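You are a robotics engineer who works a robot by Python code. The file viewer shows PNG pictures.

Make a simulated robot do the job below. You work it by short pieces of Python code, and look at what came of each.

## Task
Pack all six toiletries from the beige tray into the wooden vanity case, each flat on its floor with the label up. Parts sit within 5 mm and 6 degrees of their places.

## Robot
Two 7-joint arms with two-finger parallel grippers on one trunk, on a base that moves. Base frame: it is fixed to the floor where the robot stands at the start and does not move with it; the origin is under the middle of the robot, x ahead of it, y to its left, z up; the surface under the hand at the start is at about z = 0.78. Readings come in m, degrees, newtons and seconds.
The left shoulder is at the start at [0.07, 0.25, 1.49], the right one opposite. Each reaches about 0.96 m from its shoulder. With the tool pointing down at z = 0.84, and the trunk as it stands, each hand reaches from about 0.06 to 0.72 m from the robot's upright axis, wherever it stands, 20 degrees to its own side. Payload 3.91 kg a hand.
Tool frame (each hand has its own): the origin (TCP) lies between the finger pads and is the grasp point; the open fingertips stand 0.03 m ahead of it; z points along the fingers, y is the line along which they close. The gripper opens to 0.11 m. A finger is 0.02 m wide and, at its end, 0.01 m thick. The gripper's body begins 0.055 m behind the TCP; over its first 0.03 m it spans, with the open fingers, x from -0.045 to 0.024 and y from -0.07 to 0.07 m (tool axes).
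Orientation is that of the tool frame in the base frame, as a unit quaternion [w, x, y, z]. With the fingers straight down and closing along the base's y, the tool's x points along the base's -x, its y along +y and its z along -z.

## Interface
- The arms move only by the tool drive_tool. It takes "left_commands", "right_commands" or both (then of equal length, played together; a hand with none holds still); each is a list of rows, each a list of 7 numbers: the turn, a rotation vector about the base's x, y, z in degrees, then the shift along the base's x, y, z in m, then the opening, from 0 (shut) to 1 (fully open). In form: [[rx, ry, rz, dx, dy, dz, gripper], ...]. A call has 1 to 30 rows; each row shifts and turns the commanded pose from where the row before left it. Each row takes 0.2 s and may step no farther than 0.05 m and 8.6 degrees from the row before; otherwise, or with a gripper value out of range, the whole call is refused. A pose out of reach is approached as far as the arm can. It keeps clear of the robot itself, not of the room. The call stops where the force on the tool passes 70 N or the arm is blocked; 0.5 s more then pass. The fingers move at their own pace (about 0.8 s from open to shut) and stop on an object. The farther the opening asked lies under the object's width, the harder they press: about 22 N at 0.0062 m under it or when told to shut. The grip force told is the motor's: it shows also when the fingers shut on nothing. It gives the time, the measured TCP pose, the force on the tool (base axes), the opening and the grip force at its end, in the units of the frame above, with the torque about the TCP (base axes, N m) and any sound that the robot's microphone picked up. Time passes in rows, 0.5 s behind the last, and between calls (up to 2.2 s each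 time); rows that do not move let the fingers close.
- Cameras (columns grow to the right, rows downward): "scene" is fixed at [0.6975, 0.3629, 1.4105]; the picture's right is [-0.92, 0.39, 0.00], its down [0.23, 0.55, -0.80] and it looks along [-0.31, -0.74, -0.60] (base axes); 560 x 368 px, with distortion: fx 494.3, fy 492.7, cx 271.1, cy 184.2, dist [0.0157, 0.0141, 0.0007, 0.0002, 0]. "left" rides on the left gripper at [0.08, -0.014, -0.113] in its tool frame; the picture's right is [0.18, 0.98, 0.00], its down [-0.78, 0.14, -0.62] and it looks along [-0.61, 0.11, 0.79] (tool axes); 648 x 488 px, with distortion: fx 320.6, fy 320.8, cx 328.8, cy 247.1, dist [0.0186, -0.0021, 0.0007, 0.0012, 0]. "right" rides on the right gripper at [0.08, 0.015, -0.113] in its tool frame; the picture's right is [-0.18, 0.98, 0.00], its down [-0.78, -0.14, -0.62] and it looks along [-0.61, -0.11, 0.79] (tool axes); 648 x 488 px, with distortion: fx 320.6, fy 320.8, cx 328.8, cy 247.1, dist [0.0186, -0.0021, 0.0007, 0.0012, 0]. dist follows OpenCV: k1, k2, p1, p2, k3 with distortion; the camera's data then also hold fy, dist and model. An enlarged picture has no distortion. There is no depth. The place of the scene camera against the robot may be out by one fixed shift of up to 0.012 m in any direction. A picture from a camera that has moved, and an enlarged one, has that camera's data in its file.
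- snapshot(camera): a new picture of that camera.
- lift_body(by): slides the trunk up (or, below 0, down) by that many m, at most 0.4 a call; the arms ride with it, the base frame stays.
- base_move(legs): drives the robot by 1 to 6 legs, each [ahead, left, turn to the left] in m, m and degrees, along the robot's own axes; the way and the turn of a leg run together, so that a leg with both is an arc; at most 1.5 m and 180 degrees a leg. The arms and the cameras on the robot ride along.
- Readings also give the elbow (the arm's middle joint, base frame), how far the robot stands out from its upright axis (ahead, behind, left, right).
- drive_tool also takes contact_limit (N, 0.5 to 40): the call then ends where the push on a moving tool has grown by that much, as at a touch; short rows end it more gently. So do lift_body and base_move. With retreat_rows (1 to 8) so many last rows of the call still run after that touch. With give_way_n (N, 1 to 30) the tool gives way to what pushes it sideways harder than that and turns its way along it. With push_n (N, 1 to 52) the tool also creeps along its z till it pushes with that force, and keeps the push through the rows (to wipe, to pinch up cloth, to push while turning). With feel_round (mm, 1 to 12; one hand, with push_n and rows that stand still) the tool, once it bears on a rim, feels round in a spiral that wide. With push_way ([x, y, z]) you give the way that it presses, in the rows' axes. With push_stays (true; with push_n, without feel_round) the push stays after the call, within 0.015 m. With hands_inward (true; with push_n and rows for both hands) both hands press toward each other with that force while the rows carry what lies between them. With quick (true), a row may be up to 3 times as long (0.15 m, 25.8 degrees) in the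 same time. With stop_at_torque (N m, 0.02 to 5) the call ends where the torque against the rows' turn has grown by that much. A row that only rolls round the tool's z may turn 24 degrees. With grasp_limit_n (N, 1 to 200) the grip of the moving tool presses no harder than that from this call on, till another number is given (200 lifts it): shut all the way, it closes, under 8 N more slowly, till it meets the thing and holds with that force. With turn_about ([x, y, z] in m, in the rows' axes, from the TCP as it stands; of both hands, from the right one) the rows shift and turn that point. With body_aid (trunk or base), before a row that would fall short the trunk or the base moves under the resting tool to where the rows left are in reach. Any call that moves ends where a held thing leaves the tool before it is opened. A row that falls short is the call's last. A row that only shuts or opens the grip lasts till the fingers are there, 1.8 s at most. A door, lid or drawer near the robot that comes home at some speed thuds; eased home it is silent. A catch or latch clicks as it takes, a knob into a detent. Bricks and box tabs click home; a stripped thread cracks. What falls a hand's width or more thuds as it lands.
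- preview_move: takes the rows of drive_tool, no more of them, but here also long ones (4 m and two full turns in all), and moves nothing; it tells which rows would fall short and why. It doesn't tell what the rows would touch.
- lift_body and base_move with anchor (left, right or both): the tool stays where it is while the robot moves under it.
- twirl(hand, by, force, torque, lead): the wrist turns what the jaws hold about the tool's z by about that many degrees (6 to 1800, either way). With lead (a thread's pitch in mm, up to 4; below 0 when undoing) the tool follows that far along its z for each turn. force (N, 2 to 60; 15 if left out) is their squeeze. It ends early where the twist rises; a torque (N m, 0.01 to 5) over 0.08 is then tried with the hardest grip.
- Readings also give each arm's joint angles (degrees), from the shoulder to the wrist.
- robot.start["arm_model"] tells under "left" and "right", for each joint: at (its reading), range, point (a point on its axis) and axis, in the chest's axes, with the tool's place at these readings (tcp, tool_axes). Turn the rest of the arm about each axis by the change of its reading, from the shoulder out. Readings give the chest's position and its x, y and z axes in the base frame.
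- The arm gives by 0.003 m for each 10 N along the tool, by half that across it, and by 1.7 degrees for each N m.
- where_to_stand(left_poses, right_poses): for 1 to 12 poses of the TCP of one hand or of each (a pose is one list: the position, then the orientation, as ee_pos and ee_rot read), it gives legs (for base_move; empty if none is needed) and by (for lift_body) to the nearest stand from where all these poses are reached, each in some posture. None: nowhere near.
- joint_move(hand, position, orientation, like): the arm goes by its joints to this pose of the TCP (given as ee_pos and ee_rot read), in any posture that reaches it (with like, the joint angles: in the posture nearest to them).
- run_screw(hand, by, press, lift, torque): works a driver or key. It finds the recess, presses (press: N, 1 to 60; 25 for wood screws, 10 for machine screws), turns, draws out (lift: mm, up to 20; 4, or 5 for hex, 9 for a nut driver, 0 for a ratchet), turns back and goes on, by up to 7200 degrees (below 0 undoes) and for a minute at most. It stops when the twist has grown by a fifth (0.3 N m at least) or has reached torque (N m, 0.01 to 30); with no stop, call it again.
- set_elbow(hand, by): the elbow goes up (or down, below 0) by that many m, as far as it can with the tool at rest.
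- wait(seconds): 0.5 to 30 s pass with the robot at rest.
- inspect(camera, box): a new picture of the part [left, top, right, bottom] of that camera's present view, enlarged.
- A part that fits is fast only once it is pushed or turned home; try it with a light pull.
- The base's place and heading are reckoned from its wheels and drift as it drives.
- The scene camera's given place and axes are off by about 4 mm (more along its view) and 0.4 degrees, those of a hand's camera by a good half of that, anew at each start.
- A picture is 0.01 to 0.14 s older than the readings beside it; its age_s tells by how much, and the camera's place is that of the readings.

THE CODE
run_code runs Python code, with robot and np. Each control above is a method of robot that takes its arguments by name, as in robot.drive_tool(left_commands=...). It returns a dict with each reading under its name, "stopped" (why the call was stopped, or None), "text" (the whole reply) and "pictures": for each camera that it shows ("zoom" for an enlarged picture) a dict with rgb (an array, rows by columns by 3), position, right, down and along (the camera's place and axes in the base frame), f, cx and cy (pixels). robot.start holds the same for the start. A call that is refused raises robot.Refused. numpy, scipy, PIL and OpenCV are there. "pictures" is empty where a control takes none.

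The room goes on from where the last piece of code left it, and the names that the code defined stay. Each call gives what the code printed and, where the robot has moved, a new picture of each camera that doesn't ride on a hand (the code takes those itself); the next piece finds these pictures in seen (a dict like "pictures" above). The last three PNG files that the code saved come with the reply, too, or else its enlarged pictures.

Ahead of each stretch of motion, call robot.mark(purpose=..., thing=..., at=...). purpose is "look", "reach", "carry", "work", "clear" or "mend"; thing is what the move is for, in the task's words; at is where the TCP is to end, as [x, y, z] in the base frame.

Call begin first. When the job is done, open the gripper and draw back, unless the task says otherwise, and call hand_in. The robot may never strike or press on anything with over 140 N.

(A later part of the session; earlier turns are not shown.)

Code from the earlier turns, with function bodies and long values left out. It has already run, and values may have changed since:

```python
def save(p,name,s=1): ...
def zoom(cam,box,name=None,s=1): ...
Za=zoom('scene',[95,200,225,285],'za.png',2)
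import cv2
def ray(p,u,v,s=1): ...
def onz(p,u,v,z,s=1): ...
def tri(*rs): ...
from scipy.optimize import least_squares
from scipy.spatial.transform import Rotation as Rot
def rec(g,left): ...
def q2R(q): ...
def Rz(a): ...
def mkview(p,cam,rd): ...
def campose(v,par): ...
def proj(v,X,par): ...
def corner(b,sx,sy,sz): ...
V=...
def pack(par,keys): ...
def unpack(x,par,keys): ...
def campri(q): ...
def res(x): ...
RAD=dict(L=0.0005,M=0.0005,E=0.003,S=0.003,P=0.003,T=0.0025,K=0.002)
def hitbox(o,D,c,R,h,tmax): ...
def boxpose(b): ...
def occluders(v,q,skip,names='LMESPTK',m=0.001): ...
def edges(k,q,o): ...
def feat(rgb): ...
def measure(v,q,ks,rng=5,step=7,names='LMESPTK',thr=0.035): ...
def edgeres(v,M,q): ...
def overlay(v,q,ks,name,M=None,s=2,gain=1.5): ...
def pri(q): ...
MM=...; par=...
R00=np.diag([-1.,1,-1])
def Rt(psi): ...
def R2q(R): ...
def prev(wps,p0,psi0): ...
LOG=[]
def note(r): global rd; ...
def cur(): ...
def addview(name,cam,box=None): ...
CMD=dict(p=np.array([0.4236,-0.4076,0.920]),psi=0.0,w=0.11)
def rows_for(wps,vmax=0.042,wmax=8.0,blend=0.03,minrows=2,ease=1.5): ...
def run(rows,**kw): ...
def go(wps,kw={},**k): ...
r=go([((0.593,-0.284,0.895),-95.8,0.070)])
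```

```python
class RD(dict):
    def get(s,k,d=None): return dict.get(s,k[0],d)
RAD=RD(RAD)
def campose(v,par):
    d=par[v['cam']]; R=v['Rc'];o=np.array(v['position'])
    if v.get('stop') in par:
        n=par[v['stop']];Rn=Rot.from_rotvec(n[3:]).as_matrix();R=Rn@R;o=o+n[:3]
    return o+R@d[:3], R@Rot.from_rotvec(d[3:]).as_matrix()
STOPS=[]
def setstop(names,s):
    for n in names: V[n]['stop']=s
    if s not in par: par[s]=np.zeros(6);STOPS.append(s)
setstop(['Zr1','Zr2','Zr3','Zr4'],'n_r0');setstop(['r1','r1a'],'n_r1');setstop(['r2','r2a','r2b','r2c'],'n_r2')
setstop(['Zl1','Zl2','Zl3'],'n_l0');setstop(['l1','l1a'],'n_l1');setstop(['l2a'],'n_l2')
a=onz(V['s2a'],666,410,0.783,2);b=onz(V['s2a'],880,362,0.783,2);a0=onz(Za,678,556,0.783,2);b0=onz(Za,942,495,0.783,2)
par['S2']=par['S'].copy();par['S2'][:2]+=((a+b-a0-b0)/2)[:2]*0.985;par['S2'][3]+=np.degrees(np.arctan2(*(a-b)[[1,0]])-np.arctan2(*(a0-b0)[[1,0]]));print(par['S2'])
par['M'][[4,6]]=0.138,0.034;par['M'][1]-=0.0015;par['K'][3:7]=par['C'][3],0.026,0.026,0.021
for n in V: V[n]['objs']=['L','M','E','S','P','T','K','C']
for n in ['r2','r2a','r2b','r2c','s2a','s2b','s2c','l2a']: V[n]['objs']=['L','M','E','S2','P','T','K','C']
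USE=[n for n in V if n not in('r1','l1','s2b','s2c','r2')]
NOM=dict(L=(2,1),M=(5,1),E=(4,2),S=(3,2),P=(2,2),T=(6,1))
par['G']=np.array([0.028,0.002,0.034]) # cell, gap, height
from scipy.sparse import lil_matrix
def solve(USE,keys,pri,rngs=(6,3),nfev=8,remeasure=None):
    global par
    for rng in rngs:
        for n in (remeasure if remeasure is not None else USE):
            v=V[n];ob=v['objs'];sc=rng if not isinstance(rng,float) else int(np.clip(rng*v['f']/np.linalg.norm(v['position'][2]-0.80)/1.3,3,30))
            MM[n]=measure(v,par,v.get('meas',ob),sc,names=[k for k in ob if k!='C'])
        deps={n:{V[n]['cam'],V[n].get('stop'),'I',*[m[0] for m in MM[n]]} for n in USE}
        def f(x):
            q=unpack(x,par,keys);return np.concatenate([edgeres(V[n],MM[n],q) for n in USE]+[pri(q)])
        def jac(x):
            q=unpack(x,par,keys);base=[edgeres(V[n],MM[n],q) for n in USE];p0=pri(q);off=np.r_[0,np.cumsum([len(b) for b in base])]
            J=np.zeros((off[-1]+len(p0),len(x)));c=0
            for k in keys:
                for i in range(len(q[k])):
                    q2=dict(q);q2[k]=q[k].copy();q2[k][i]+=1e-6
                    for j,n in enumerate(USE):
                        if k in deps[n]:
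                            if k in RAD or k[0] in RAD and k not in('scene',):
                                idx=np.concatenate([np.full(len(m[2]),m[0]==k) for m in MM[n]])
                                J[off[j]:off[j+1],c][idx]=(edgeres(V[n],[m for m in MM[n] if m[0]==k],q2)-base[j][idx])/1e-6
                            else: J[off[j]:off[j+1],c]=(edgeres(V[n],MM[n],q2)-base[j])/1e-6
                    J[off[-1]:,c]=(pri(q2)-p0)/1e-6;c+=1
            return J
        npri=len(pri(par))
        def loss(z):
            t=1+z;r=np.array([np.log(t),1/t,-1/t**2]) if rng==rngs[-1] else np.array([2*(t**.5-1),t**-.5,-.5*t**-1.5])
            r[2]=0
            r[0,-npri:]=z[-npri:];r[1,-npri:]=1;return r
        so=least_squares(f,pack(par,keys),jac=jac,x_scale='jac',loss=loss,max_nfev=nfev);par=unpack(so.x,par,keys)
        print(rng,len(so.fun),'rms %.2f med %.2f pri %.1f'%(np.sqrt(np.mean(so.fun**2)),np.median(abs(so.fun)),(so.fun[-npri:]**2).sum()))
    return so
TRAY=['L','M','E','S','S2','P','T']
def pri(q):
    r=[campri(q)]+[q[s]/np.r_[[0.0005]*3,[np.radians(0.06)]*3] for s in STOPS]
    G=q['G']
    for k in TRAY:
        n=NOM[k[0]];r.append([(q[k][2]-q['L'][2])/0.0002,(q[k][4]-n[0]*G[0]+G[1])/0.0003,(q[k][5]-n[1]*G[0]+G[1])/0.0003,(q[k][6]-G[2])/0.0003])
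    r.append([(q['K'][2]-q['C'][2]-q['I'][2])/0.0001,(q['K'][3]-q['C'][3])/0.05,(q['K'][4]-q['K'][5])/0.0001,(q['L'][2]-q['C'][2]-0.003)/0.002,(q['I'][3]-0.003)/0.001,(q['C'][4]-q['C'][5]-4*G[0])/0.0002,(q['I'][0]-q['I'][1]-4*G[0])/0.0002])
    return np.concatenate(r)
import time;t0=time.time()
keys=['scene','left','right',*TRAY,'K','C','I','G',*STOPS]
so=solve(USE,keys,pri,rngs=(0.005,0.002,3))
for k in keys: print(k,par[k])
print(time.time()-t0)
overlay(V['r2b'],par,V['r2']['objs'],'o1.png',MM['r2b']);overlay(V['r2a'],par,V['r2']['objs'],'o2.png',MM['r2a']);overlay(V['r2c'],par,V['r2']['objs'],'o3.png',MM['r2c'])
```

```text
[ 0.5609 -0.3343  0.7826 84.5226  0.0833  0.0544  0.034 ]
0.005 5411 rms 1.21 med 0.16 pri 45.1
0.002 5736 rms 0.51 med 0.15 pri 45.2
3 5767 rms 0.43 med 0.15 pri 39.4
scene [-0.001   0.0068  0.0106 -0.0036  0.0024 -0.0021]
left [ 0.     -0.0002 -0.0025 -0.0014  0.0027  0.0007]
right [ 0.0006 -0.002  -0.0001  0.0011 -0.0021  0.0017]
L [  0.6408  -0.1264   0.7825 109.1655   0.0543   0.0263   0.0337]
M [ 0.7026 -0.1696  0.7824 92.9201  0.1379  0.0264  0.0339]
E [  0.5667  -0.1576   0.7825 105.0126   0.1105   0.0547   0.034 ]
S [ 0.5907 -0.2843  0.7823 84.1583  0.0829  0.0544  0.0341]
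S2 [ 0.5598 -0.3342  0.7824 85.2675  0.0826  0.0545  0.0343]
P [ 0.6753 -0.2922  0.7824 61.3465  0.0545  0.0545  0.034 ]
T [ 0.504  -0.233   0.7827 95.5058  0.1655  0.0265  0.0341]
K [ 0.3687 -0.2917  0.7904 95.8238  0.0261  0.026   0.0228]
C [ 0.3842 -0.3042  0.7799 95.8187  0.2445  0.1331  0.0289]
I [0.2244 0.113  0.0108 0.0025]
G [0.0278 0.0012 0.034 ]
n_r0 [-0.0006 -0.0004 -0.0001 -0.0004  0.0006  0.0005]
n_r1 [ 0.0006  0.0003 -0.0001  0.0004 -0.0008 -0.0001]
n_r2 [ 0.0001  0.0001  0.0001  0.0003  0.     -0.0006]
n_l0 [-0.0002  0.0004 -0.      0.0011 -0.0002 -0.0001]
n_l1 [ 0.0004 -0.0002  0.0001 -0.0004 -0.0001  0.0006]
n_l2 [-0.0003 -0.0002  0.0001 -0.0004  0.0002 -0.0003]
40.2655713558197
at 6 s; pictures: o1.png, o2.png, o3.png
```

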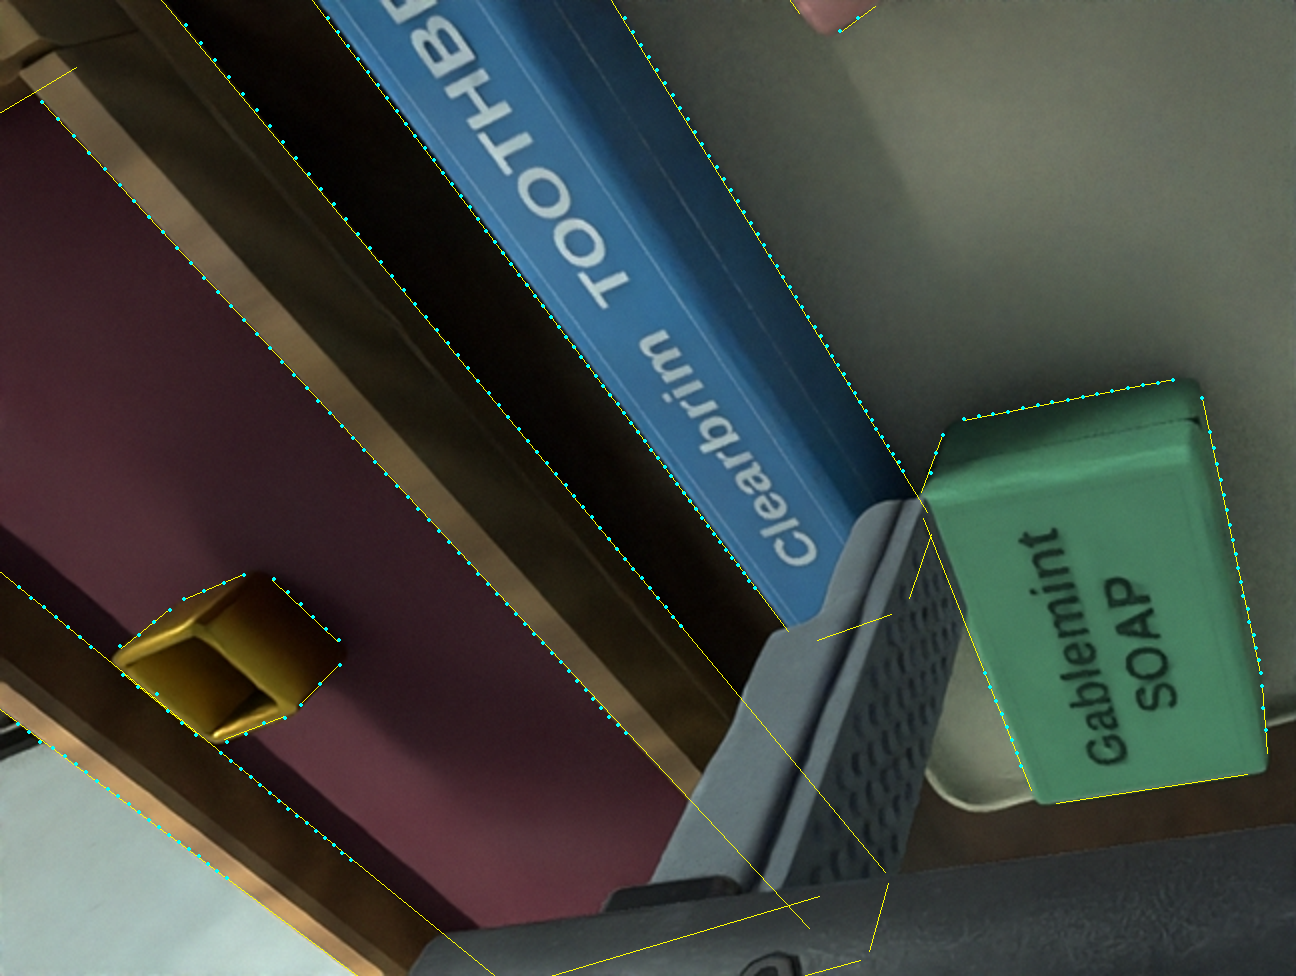

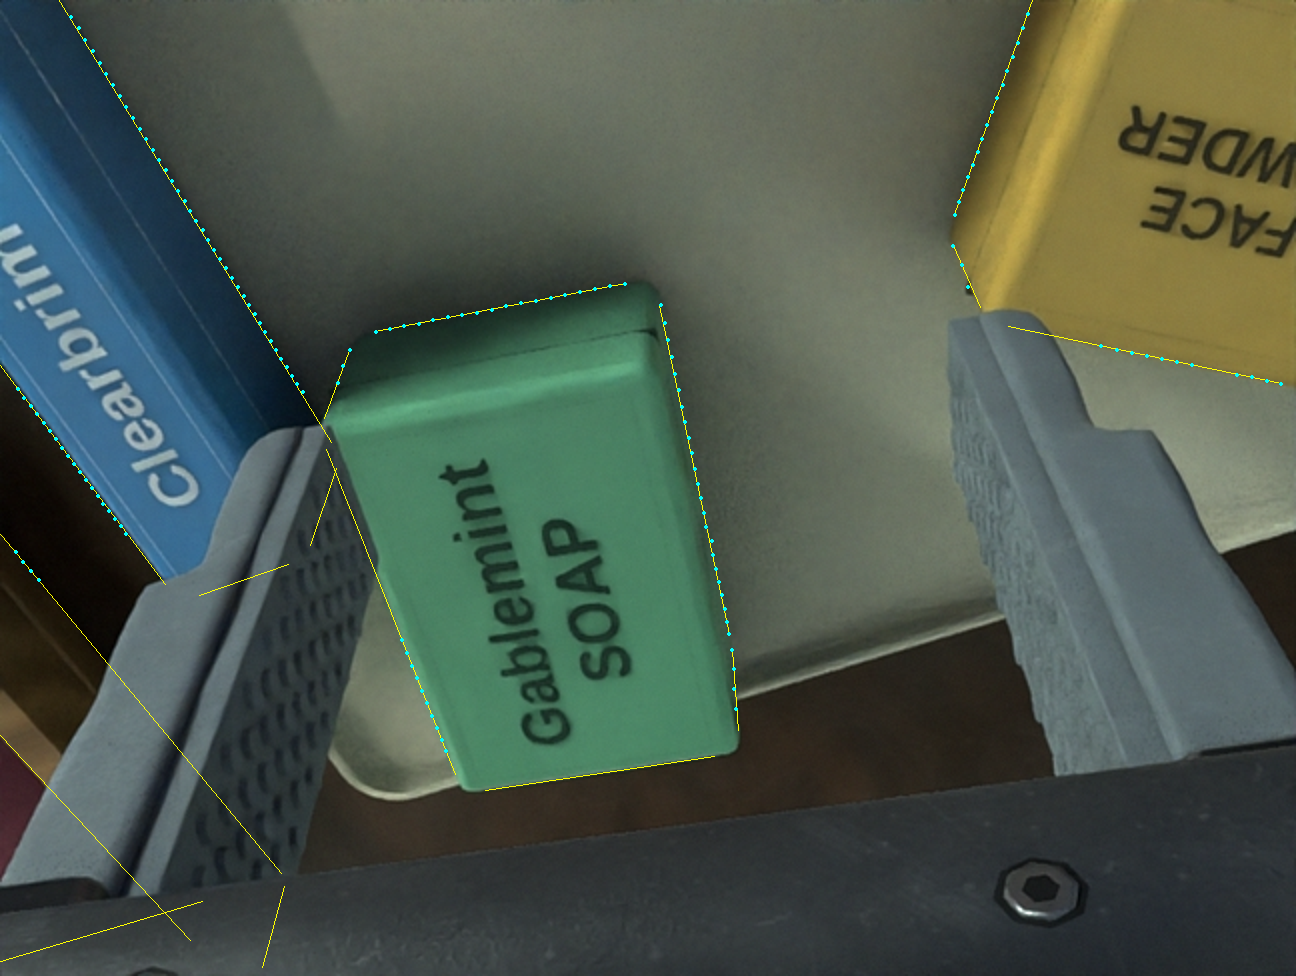

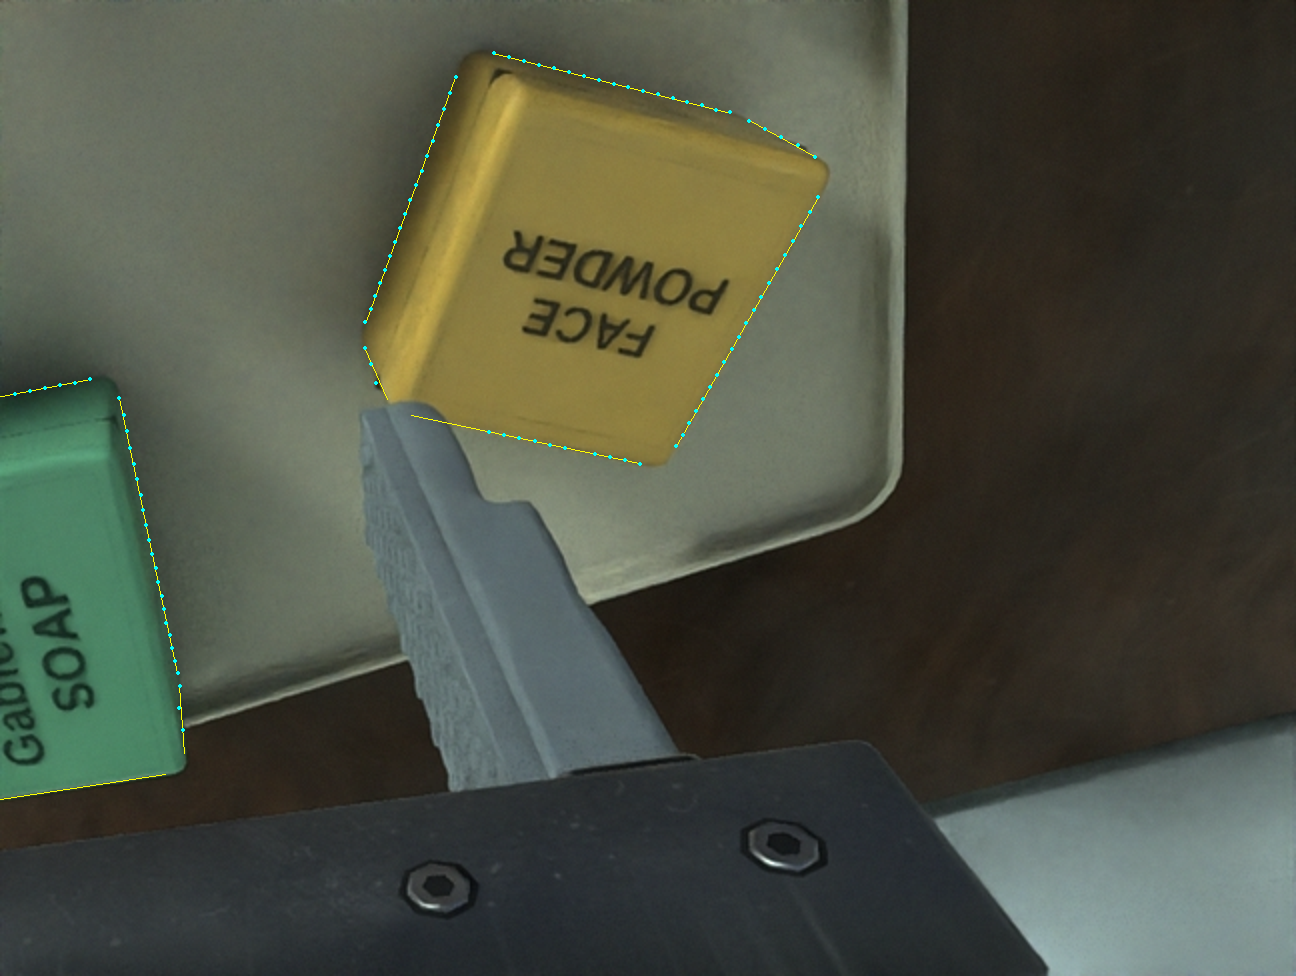

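```python
def vray(v,u,w,s=2):
    o,R=campose(v,par);d=R@np.array([((u+.5)/s-.5-v['cx'])/v['f'],((w+.5)/s-.5-v['cy'])/v['f'],1]);return o,d/np.linalg.norm(d)
# nominal mount from all reading pairs
def mounts():
    out=[]
    for n in V:
        v=V[n]
        if v['cam']=='right' and v.get('stop') and v['stop'] not in [o[0] for o in out]:
            p,R,w=v['hands'][1];out.append((v['stop'],(np.array(v['position'])-p)@R,R.T@v['Rc']))
    return out
ms=mounts()
for m in ms: print(m[0],m[1],m[2].ravel())
MT=np.array([0.08,0.015,-0.113]);MR=Rot.from_matrix([m[2] for m in ms]).mean().as_matrix()
def toolpose(v):
    o=np.array(v['position']);R=v['Rc']
    if v.get('stop') in par:
        n=par[v['stop']];R=Rot.from_rotvec(n[3:]).as_matrix()@R;o=o+n[:3]
    Rt_=R@MR.T;return o-Rt_@MT,Rt_
tp,tR=toolpose(V['r2a']);print(tp,tR)
for a,b in [((474,249),(949,320)),((792,189),(329,425))]:
    X,e=tri(vray(V['s2a'],*a),vray(V['r2a'],*b));print(X,e,(X-tp)@tR)
def to_case(p):
    C=par['C'];return (np.array(p)[:2]-C[:2])@Rz(C[3])[:2,:2]*np.array([1,-1])
def from_case(u,v):
    C=par['C'];return C[:2]+Rz(C[3])[:2,:2]@np.array([u,-v])
print('socket',to_case(par['K']))
def rect(b,L=None,W=None): return np.array([b[:2]+Rz(b[3])[:2,:2]@np.array([sx*b[4]/2,sy*b[5]/2]) for sx,sy in((1,1),(1,-1),(-1,-1),(-1,1))])
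def pdist(A,B):
    def d(p,a,b):
        t=np.clip((p-a)@(b-a)/((b-a)@(b-a)),0,1);return np.linalg.norm(p-a-t*(b-a))
    if any(cv2.pointPolygonTest((B*1000).astype(np.float32),tuple(map(float,p*1000)),False)>0 for p in A) or any(cv2.pointPolygonTest((A*1000).astype(np.float32),tuple(map(float,p*1000)),False)>0 for p in B): return -1
    return min(min(d(p,B[i],B[(i+1)%4]) for p in A for i in range(4)),min(d(p,A[i],A[(i+1)%4]) for p in B for i in range(4)))
def fingers(p,psi,w): return [rect(np.r_[np.array(p[:2])+Rz(psi)[:2,1]*s*(w/2+0.0055),0,psi,0.021,0.011]) for s in(-1,1)]
def room(p,psi,w,ks): print({k:[round(pdist(f,rect(par[k]))*1000,1) for f in fingers(p,psi,w)] for k in ks})
room(par['S2'],par['S2'][3]-180,0.066,['T','P','S2'])
```

```text
n_r0 [ 0.0789  0.0165 -0.1128] [-0.1782 -0.7753 -0.6059  0.984  -0.14   -0.1102  0.0006 -0.6158  0.7879]
n_r1 [ 0.0807  0.0139 -0.1138] [-0.1777 -0.7755 -0.6058  0.9841 -0.1398 -0.1097  0.0004 -0.6156  0.788 ]
n_r2 [ 0.0801  0.0141 -0.1143] [-0.1768 -0.7769 -0.6043  0.9842 -0.141  -0.1067 -0.0023 -0.6136  0.7896]
[ 0.592  -0.2817  0.896 ] [[ 0.1043  0.9945 -0.002 ]
 [ 0.9945 -0.1043  0.0003]
 [ 0.0001 -0.002  -1.    ]]
[ 0.6296 -0.2755  0.8655] [np.float64(0.1), np.float64(0.1)] [0.0101 0.0368 0.0304]
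[ 0.5584 -0.2685  0.8652] [np.float64(0.1), np.float64(0.1)] [ 0.0096 -0.0348  0.0308]
socket [ 0.014  -0.0141]
{'T': [np.float64(5.2), np.float64(69.5)], 'P': [np.float64(112.0), np.float64(41.6)], 'S2': [np.float64(5.7), np.float64(5.7)]}
at 6 s; pictures: none, as the robot has not moved
```

```python
par['F']=np.array([0.0358])
def fingerres(q):
    v=V['r2a'];n=q[v['stop']];R=Rot.from_rotvec(n[3:]).as_matrix()@v['Rc'];o=np.array(v['position'])+n[:3];R_=R@MR.T;p=o-R_@MT
    U=proj(v,np.array([p+R_@np.array([0.0098,s*q['F'][0],0.0303]) for s in(1,-1)]),q)
    return ((U-(np.array([[949,320],[329,425]])+.5)/2+.5)/np.array([0.8,2.0])).ravel()
pri0=pri
def pri(q): return np.r_[pri0(q),fingerres(q)]
keys=['scene','left','right',*TRAY,'K','C','I','G','F',*STOPS]
so=solve(USE,keys,pri,rngs=(3,),remeasure=[])
for k in ['right','S2','C','I','K','F','n_r2']: print(k,par[k])
def psiof(R): return np.degrees(np.arctan2(-R[1,0],-R[0,0]))
def sync(v):
    p,R=toolpose(v);p=0.7*p+0.3*np.array(rd['right_ee_pos']);print('cmd-est',CMD['p']-p,CMD['psi']-psiof(R));CMD['p']=p;CMD['psi']=psiof(R)
sync(V['r2a'])
S2=par['S2'];g=np.r_[S2[:2],S2[2]+0.034+0.018];ps=S2[3]-180
robot.mark(purpose='reach',thing='soap',at=g.tolist())
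r=go([(g+[0,0,0.035],ps,0.066),(g,ps,0.066)],vmax=0.025,blend=0.02)
addview('r3','right');addview('r3a','right',[150,40,510,310]);setstop(['r3','r3a'],'n_r3')
overlay(V['r3a'],par,['S2','T','P'],'o1.png');print(toolpose(V['r3a']),g)
```

```text
3 5771 rms 0.43 med 0.15 pri 43.5
right [-0.0007 -0.0016 -0.0004  0.0011 -0.0008  0.0005]
S2 [ 0.5593 -0.3347  0.783  85.3631  0.0826  0.0545  0.0343]
C [ 0.3837 -0.305   0.7805 95.9164  0.2445  0.1331  0.0289]
I [0.2244 0.1129 0.0107 0.0025]
K [ 0.3682 -0.2925  0.791  95.9216  0.0261  0.026   0.0228]
F [0.0357]
n_r2 [ 0.0005 -0.0004  0.0002 -0.0001 -0.0001 -0.0003]
cmd-est [ 0.0005 -0.0018 -0.0006] 0.17163473304030674
t 7.4 stop None pos [0.558, -0.3356, 0.8352] psi -94.78 zaxis [ 0.0012 -0.0043 -1.    ] F [-0.4, -0.5, -0.3] Tq [-0.01, 0.01, -0.03] w 0.0668 0.0 
   joints [14.2, 5.4, 5.7, 78.1, 3.7, -92.6, 88.0] elbow [0.188, -0.29, 1.0311] chest [0.0046, -0.0006, 1.41] []
   rows 6 cmd {'p': array([ 0.5593, -0.3347,  0.835 ]), 'psi': np.float64(-94.63686172865552), 'w': np.float64(0.066)}
(array([ 0.5572, -0.3346,  0.8356]), array([[ 0.0815,  0.9967,  0.0001],
       [ 0.9967, -0.0815, -0.0036],
       [-0.0036,  0.0003, -1.    ]])) [ 0.5593 -0.3347  0.835 ]
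at 7 s; pictures: scene, o1.png
```

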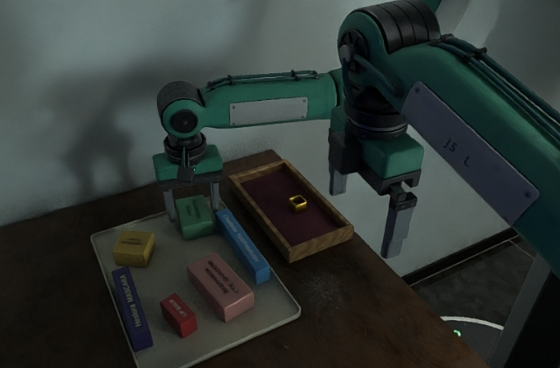

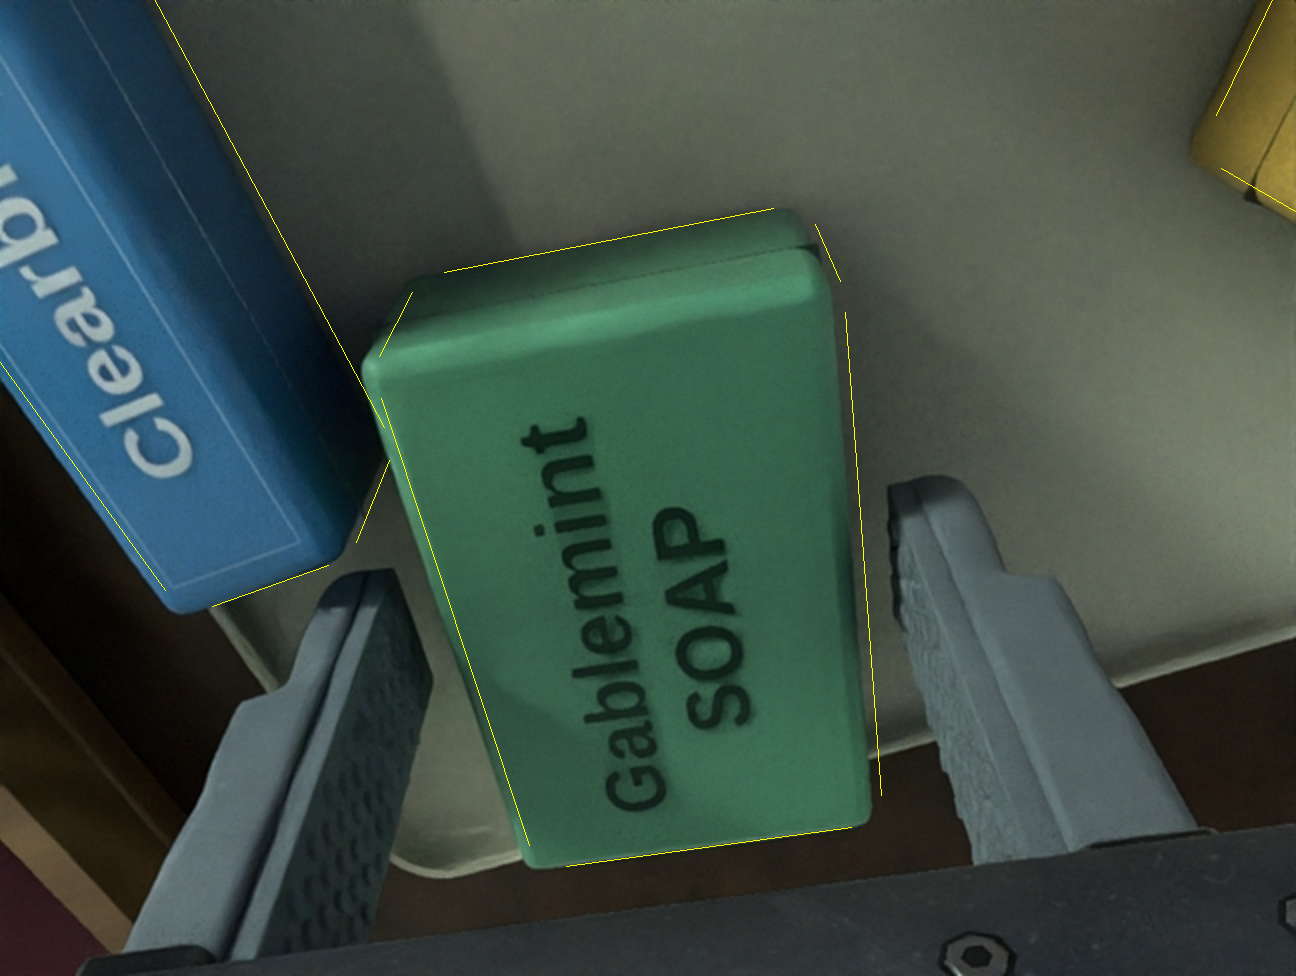

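```python
def grip(w):
    r=robot.drive_tool(right_commands=[[0,0,0,0,0,0,w/0.11]]);CMD['w']=w;return note(r)
r=grip(0.0)
assert 0.049<r['right_grip_width']<0.057
PS=par['C'][3]-180
t=np.r_[from_case(0.0697,-0.0283),0.872]
robot.mark(purpose='carry',thing='soap',at=[t[0],t[1],0.843])
p=CMD['p']
r=go([(np.r_[p[:2],0.895],CMD['psi'],0),(np.r_[t[:2],0.895],PS,0),(t,PS,0)],vmax=0.038,blend=0.035)
addview('r4','right');addview('r4a','right',[150,40,510,310]);addview('s4','scene',[262,180,372,266]);setstop(['r4','r4a'],'n_r4')
overlay(V['r4'],par,['C','K','T'],'o1.png');overlay(V['r4a'],par,['C','K'],'o2.png');overlay(V['s4'],par,['C','K'],'o3.png');print(toolpose(V['r4a']),t)
```

```text
t 8.4 stop None pos [0.5581, -0.3356, 0.8352] psi -94.78 zaxis [-0.0001 -0.0028 -1.    ] F [0.4, 0.1, 0.8] Tq [-0.04, -0.03, 0.01] w 0.0542 21.7 
   joints [14.3, 5.4, 5.7, 78.0, 3.7, -92.7, 87.9] elbow [0.1905, -0.2886, 1.0277] chest [0.0046, -0.0005, 1.41] []
t 10.8 stop None pos [0.3477, -0.2386, 0.8718] psi -84.00 zaxis [-0.0015  0.0013 -1.    ] F [0.2, -0.2, -0.9] Tq [0.02, -0.02, 0.02] w 0.0542 22.2 
   joints [-16.2, 1.1, -2.7, 116.0, 0.4, -99.6, 86.9] elbow [-0.0237, -0.2555, 1.0195] chest [0.0039, 0.0007, 1.4103] []
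   rows 10 cmd {'p': array([ 0.3484, -0.2386,  0.872 ]), 'psi': np.float64(-84.08356196221705), 'w': np.float64(0.0)}
(array([ 0.3466, -0.2387,  0.8722]), array([[-0.1055,  0.9944, -0.003 ],
       [ 0.9944,  0.1055,  0.0021],
       [ 0.0024, -0.0028, -1.    ]])) [ 0.3484 -0.2386  0.872 ]
at 11 s; pictures: scene, o1.png, o2.png, o3.png
```

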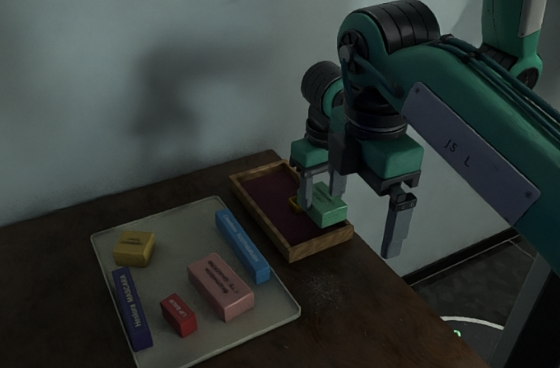

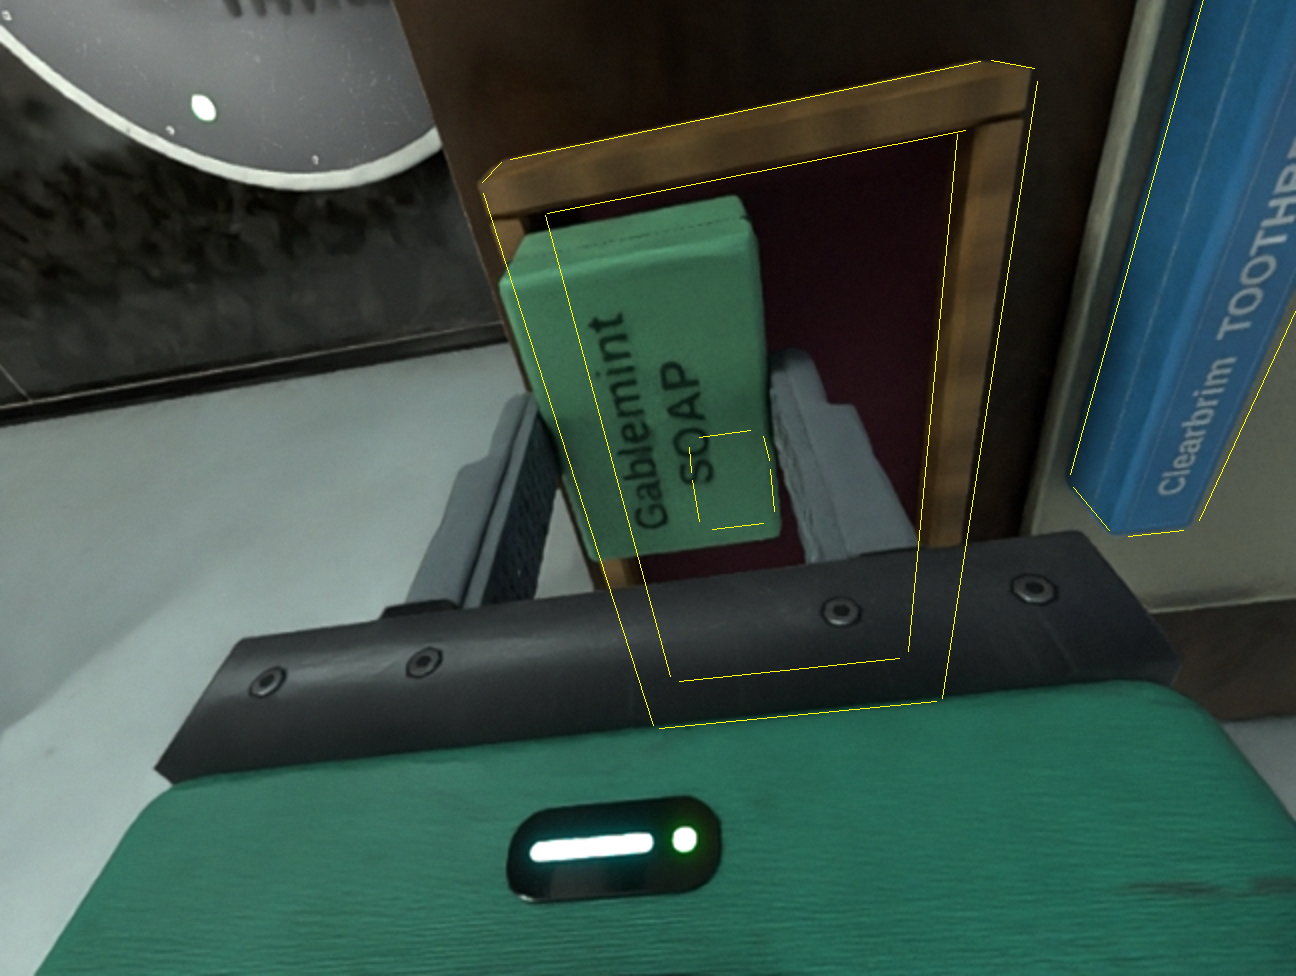

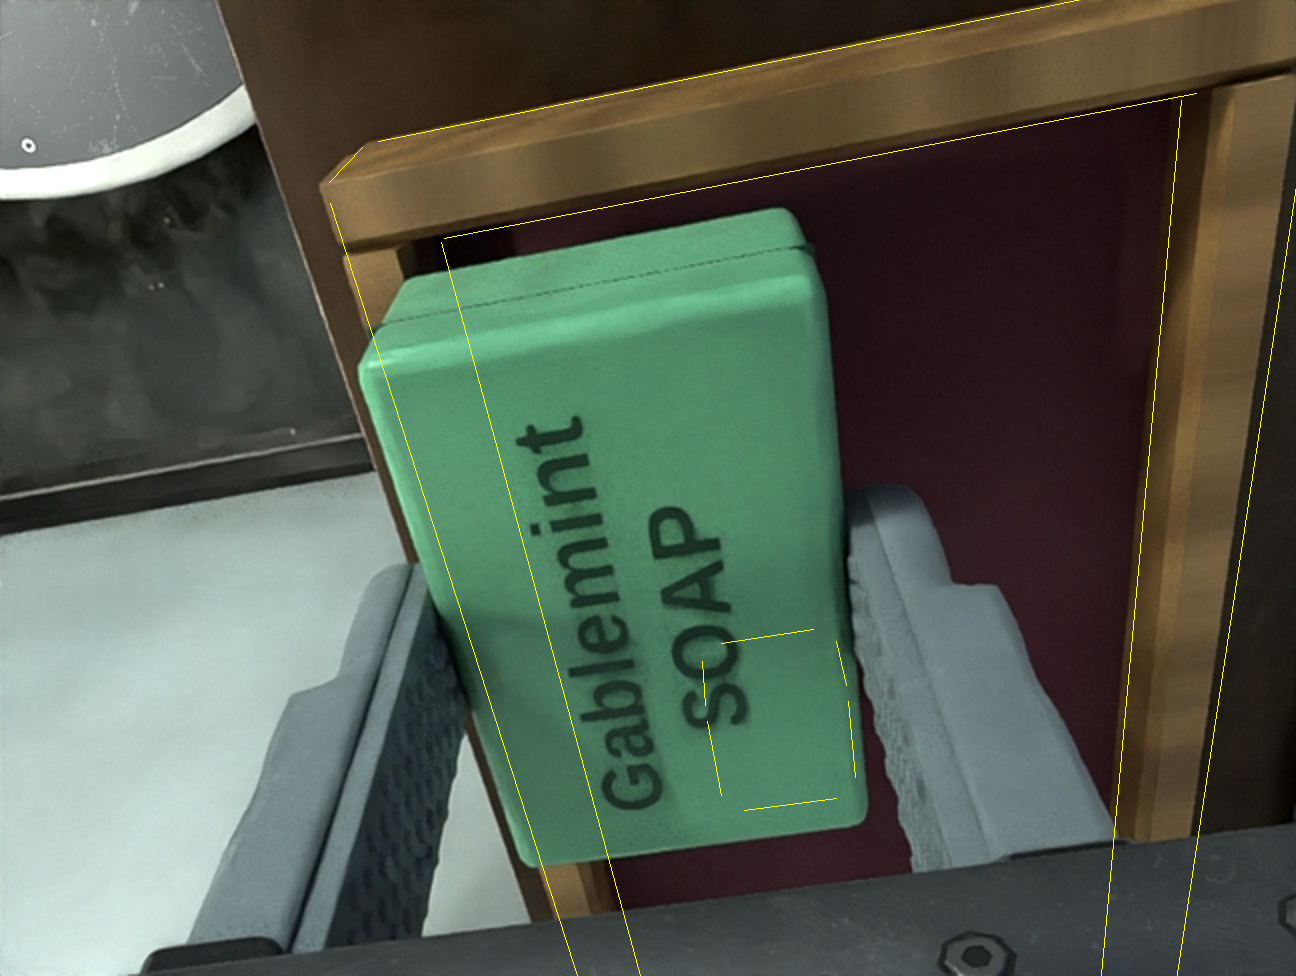

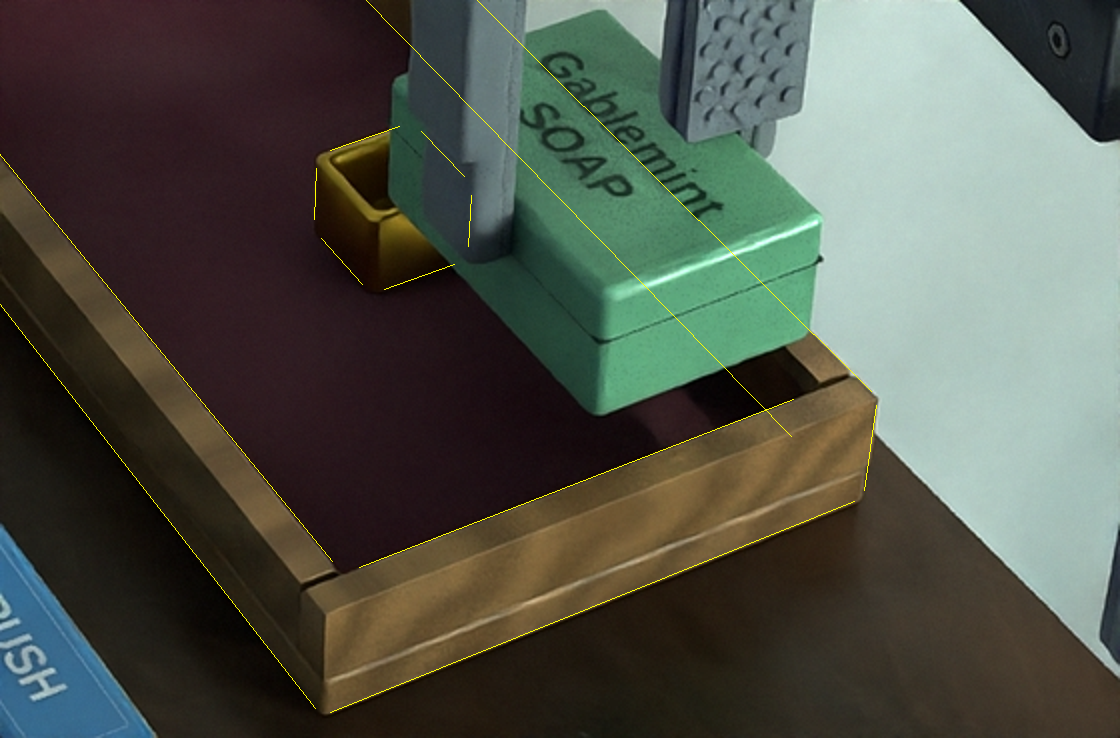

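```python
def occluders(v,q,skip,names='LMESPTK',m=0.001):
    O=[]
    for k in names:
        if k!=skip:
            c,R,h=boxpose(q[k]);O.append((c,R,np.minimum(h+m,[1,1,0.01729])))
    for i,(p,R,w) in enumerate(v['hands']):
        if i==1 and v['cam']=='right' and 'MR' in globals(): p,R=toolpose(v)
        for s in (-1,1):
            O.append((p+R@np.array([0,s*(w/2+0.005),0.015]),R,np.array([0.012,0.0075,0.0175])))
            O.append((p+R@np.array([0,s*(w/2+0.009),-0.03]),R,np.array([0.013,0.012,0.035])))
        O.append((p+R@np.array([-0.01,0,-0.103]),R,np.array([0.035,0.078,0.049])))
    C=q['C'];R=Rz(C[3]);I=q['I']
    if skip!='C':
        for s in (-1,1):
            O.append((C[:3]+R@np.array([s*(C[4]+I[0])/4,0,C[6]/2]),R,np.array([(C[4]-I[0])/4,C[5]/2,C[6]/2])+0.0003))
            O.append((C[:3]+R@np.array([0,s*(C[5]+I[1])/4,C[6]/2]),R,np.array([C[4]/2,(C[5]-I[1])/4,C[6]/2])+0.0003))
    return O
DIM={k:par[k][4:7].copy() for k in 'LMESPT'}
DIM['S']=np.array([0.0826,0.0545,0.034])
def fit(views,free,stops,objs,meas=None,rngs=(0.003,0.0015,4),flat=()):
    for n in views: V[n]['objs']=objs;V[n]['meas']=meas or objs
    for k in free:
        if len(par[k])==7: par[k]=np.r_[par[k],0,0]
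    init={k:par[k].copy() for k in free}
    def pr(q):
        r=[q[s]/np.r_[[0.0008]*3,[np.radians(0.1)]*3] for s in stops]
        for k in free:
            r+=[(q[k][4:7]-DIM[k[0]])/0.00005,q[k][7:]/(1e-4 if k in flat else 0.02),(q[k][:3]-init[k][:3])/np.array([0.01,0.01,0.0001 if k in flat else 0.003]),[(q[k][3]-init[k][3])/3]]
        return np.concatenate(r)
    so=solve(views,[*free,*stops],pr,rngs=rngs)
    for s in stops: print(s,par[s])
    for k in free: report(k)
def report(k):
    b=par[k];uv=to_case(b);yaw=(b[3]-par['C'][3]+45)%90-45
    cs=np.array([to_case(p) for p in rect(b)])*1000
    print(k,b[:3],'yaw %.2f'%b[3],'| case uv mm',(uv*1000).round(1),'dyaw %.2f'%yaw,'tilt deg',np.degrees(b[7:]).round(2),'u',cs[:,0].min().round(1),cs[:,0].max().round(1),'v',cs[:,1].min().round(1),cs[:,1].max().round(1),'above floor %.1f'%((b[2]-par['C'][2]-par['I'][2])*1000))
par['Sh']=np.r_[CMD['p'][:2],CMD['p'][2]-0.052,CMD['psi']+180,DIM['S']]
addview('r4b','right',[230,10,560,258]);setstop(['r4b'],'n_r4')
fit(['r4','r4a','r4b','s4'],['Sh'],['n_r4'],['Sh','K','C','T'])
print(toolpose(V['r4a'])[0],CMD)
overlay(V['r4a'],par,['C','Sh'],'o2.png',MM['r4a']);overlay(V['s4'],par,['C','K','Sh'],'o3.png',MM['s4'])
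```

```text
0.003 840 rms 0.65 med 0.12 pri 5.6
0.0015 1024 rms 0.46 med 0.14 pri 8.1
4 1015 rms 0.47 med 0.14 pri 6.8
n_r4 [ 0.0008 -0.0003  0.001   0.0003 -0.0027  0.0001]
Sh [ 0.3477 -0.2381  0.8212] yaw 95.97 | case uv mm [ 70.3 -28.9] dyaw 0.05 tilt deg [-0.43 -0.39] u 29.0 111.6 v -56.2 -1.6 above floor 30.0
[ 0.3477 -0.239   0.8731] {'p': array([ 0.3484, -0.2386,  0.872 ]), 'psi': np.float64(-84.08356196221705), 'w': np.float64(0.0)}
at 11 s; pictures: o2.png, o3.png
```

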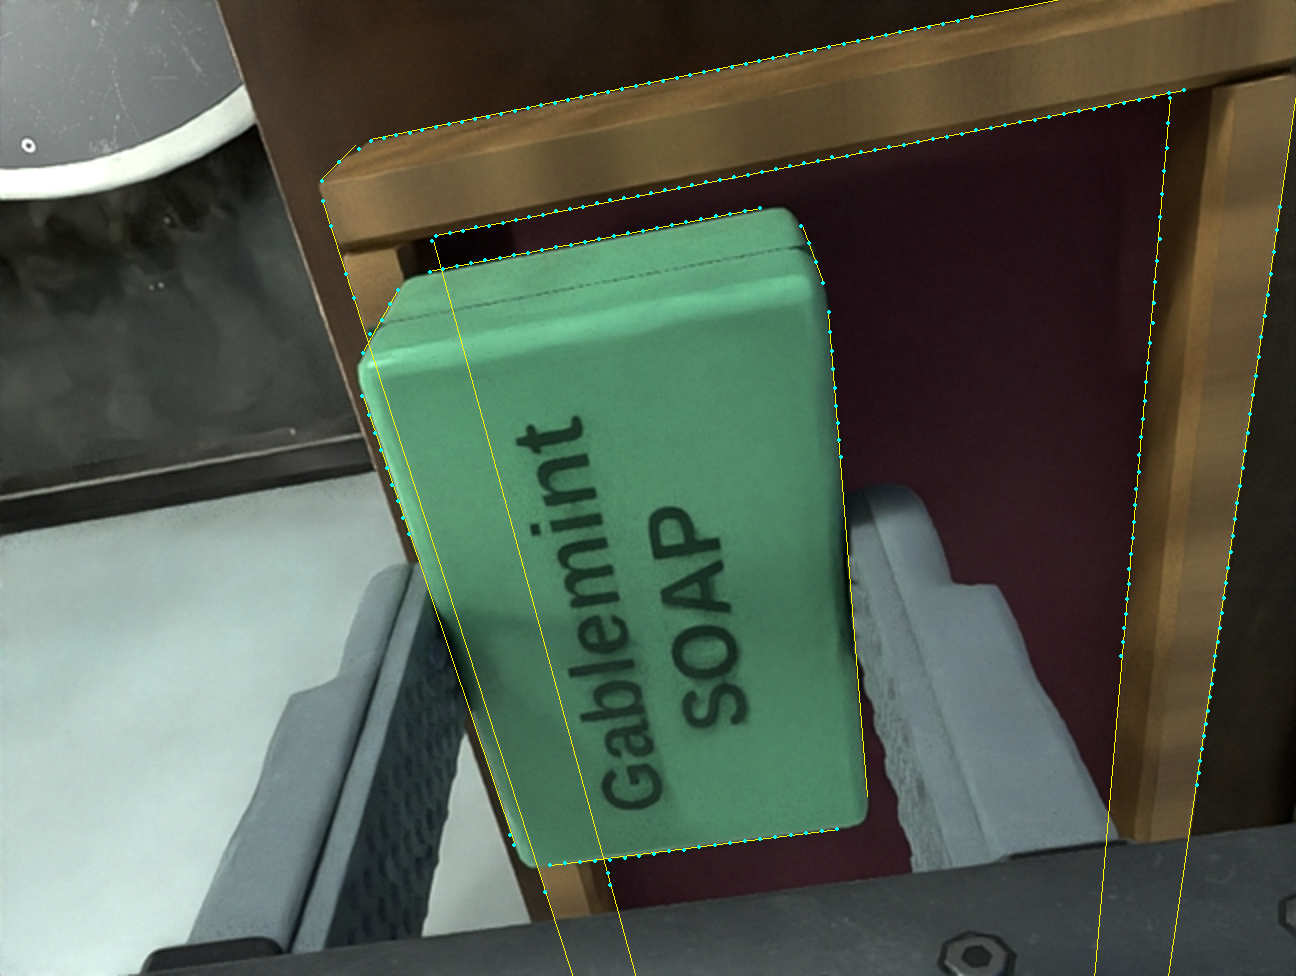

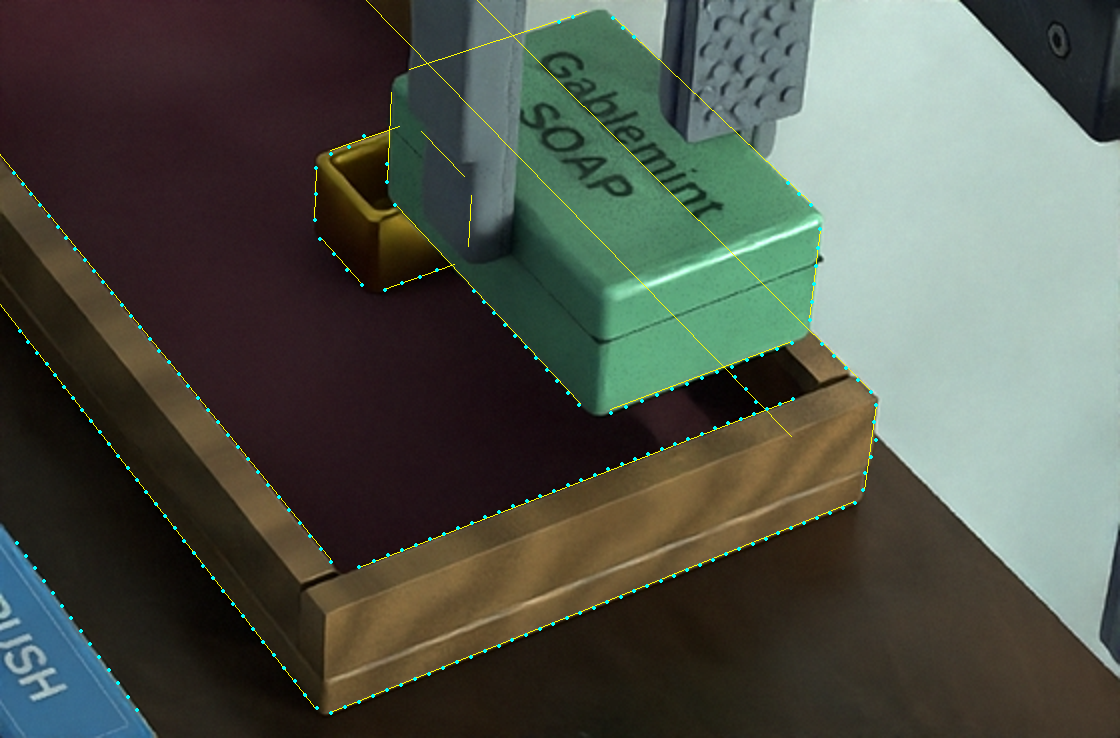

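```python
def lower(k,u,v,extra=0.0006,limit=5,dz=None,dyaw=True):
    b=par[k];d=from_case(u,v)-b[:2];yaw=-((b[3]-par['C'][3]+45)%90-45) if dyaw else 0
    h=(b[2]-par['C'][2]-par['I'][2]+extra) if dz is None else dz
    print('corr',d,yaw,h)
    g=CMD['w']/0.11
    rows=[[0,0,yaw,d[0],d[1],-0.003,g]];left=h-0.003
    n=int(np.ceil((left-0.003)/0.0048))
    rows+=[[0,0,0,0,0,-(left-0.003)/n,g]]*n+[[0,0,0,0,0,-0.002,g],[0,0,0,0,0,-0.001,g]]
    return run([list(map(float,r)) for r in rows],contact_limit=limit)
r=lower('Sh',0.0697,-0.0283)
print(r['text'])
addview('r5','right');addview('r5a','right',[150,40,510,310]);addview('s5','scene',[262,180,372,266]);setstop(['r5','r5a'],'n_r5')
par['Sp']=par['Sh'].copy();par['Sp'][:2]=from_case(0.0697,-0.0283);par['Sp'][2]=par['C'][2]+par['I'][2]
fit(['r5','r5a','s5'],['Sp'],['n_r5'],['Sp','K','C','T'])
overlay(V['r5a'],par,['C','Sp'],'o2.png',MM['r5a']);overlay(V['s5'],par,['C','K','Sp'],'o3.png',MM['s5'])
```

```text
corr [ 0.0007 -0.0005] -0.052023692131356825 0.0305589435854261
t 12.8 stop None pos [0.3495, -0.2389, 0.8435] psi -83.92 zaxis [-0.0027 -0.003  -1.    ] F [0.5, -0.5, -0.3] Tq [-0.09, 0.02, 0.03] w 0.0542 21.8 
   joints [-16.3, 1.6, -3.0, 111.6, 0.6, -95.1, 87.3] elbow [-0.0202, -0.261, 1.0192] chest [0.0035, -0.0007, 1.4107] []
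   rows 9 cmd {'p': array([ 0.349 , -0.2391,  0.8414]), 'psi': np.float64(-84.1355856543484), 'w': np.float64(0.0)}
time_s: 12.8
left_ee_pos: [0.4241, -0.0084, 1.0379]
left_ee_rot: [-0.001, 0.0, 1.0, 0.001]
left_wrist_force: [0.5, -0.2, 0.8]
left_ft_torque: [0.0, 0.0, 0.04]
left_grip_width: 0.1099
left_finger_force: 0.0
left_joint angles: [46.2, 16.6, -72.4, 110.5, 50.8, -105.2, 81.8]
left_elbow: [0.3534, 0.3465, 1.1451]
right_ee_pos: [0.3495, -0.2389, 0.8435]
right_ee_rot: [0.0, 0.669, 0.744, -0.002]
right_wrist_force: [0.5, -0.5, -0.3]
right_ft_torque: [-0.09, 0.02, 0.03]
right_grip_width: 0.0542
right_finger_force: 21.8
right_joint angles: [-16.3, 1.6, -3.0, 111.6, 0.6, -95.1, 87.3]
right_elbow: [-0.0202, -0.261, 1.0192]
right joints allow a turn about the tool's z of: [30.0, -360.0]
trunk travel left (down, up): [-0.845, 0.095]
robot x, y, heading: [0.0024, 0.0005, 0.1]
stands out: [0.469, 0.29, 0.416, 0.314]
chest position: [0.0035, -0.0007, 1.4107]
chest axes: [[1.0, 0.0, -0.0024], [0.0, 1.0, 0.0002], [0.0024, -0.0002, 1.0]]
0.003 626 rms 0.82 med 0.17 pri 4.3
0.0015 645 rms 0.49 med 0.14 pri 5.1
4 639 rms 0.46 med 0.13 pri 3.8
n_r5 [ 0.001  -0.0005  0.0004  0.0012 -0.0013  0.0007]
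Sp [ 0.3494 -0.2389  0.7923] yaw 95.85 | case uv mm [ 69.2 -27.3] dyaw -0.06 tilt deg [-0.35 -0.03] u 27.9 110.6 v -54.6 -0.0 above floor 1.1
at 13 s; pictures: scene, o2.png, o3.png
```

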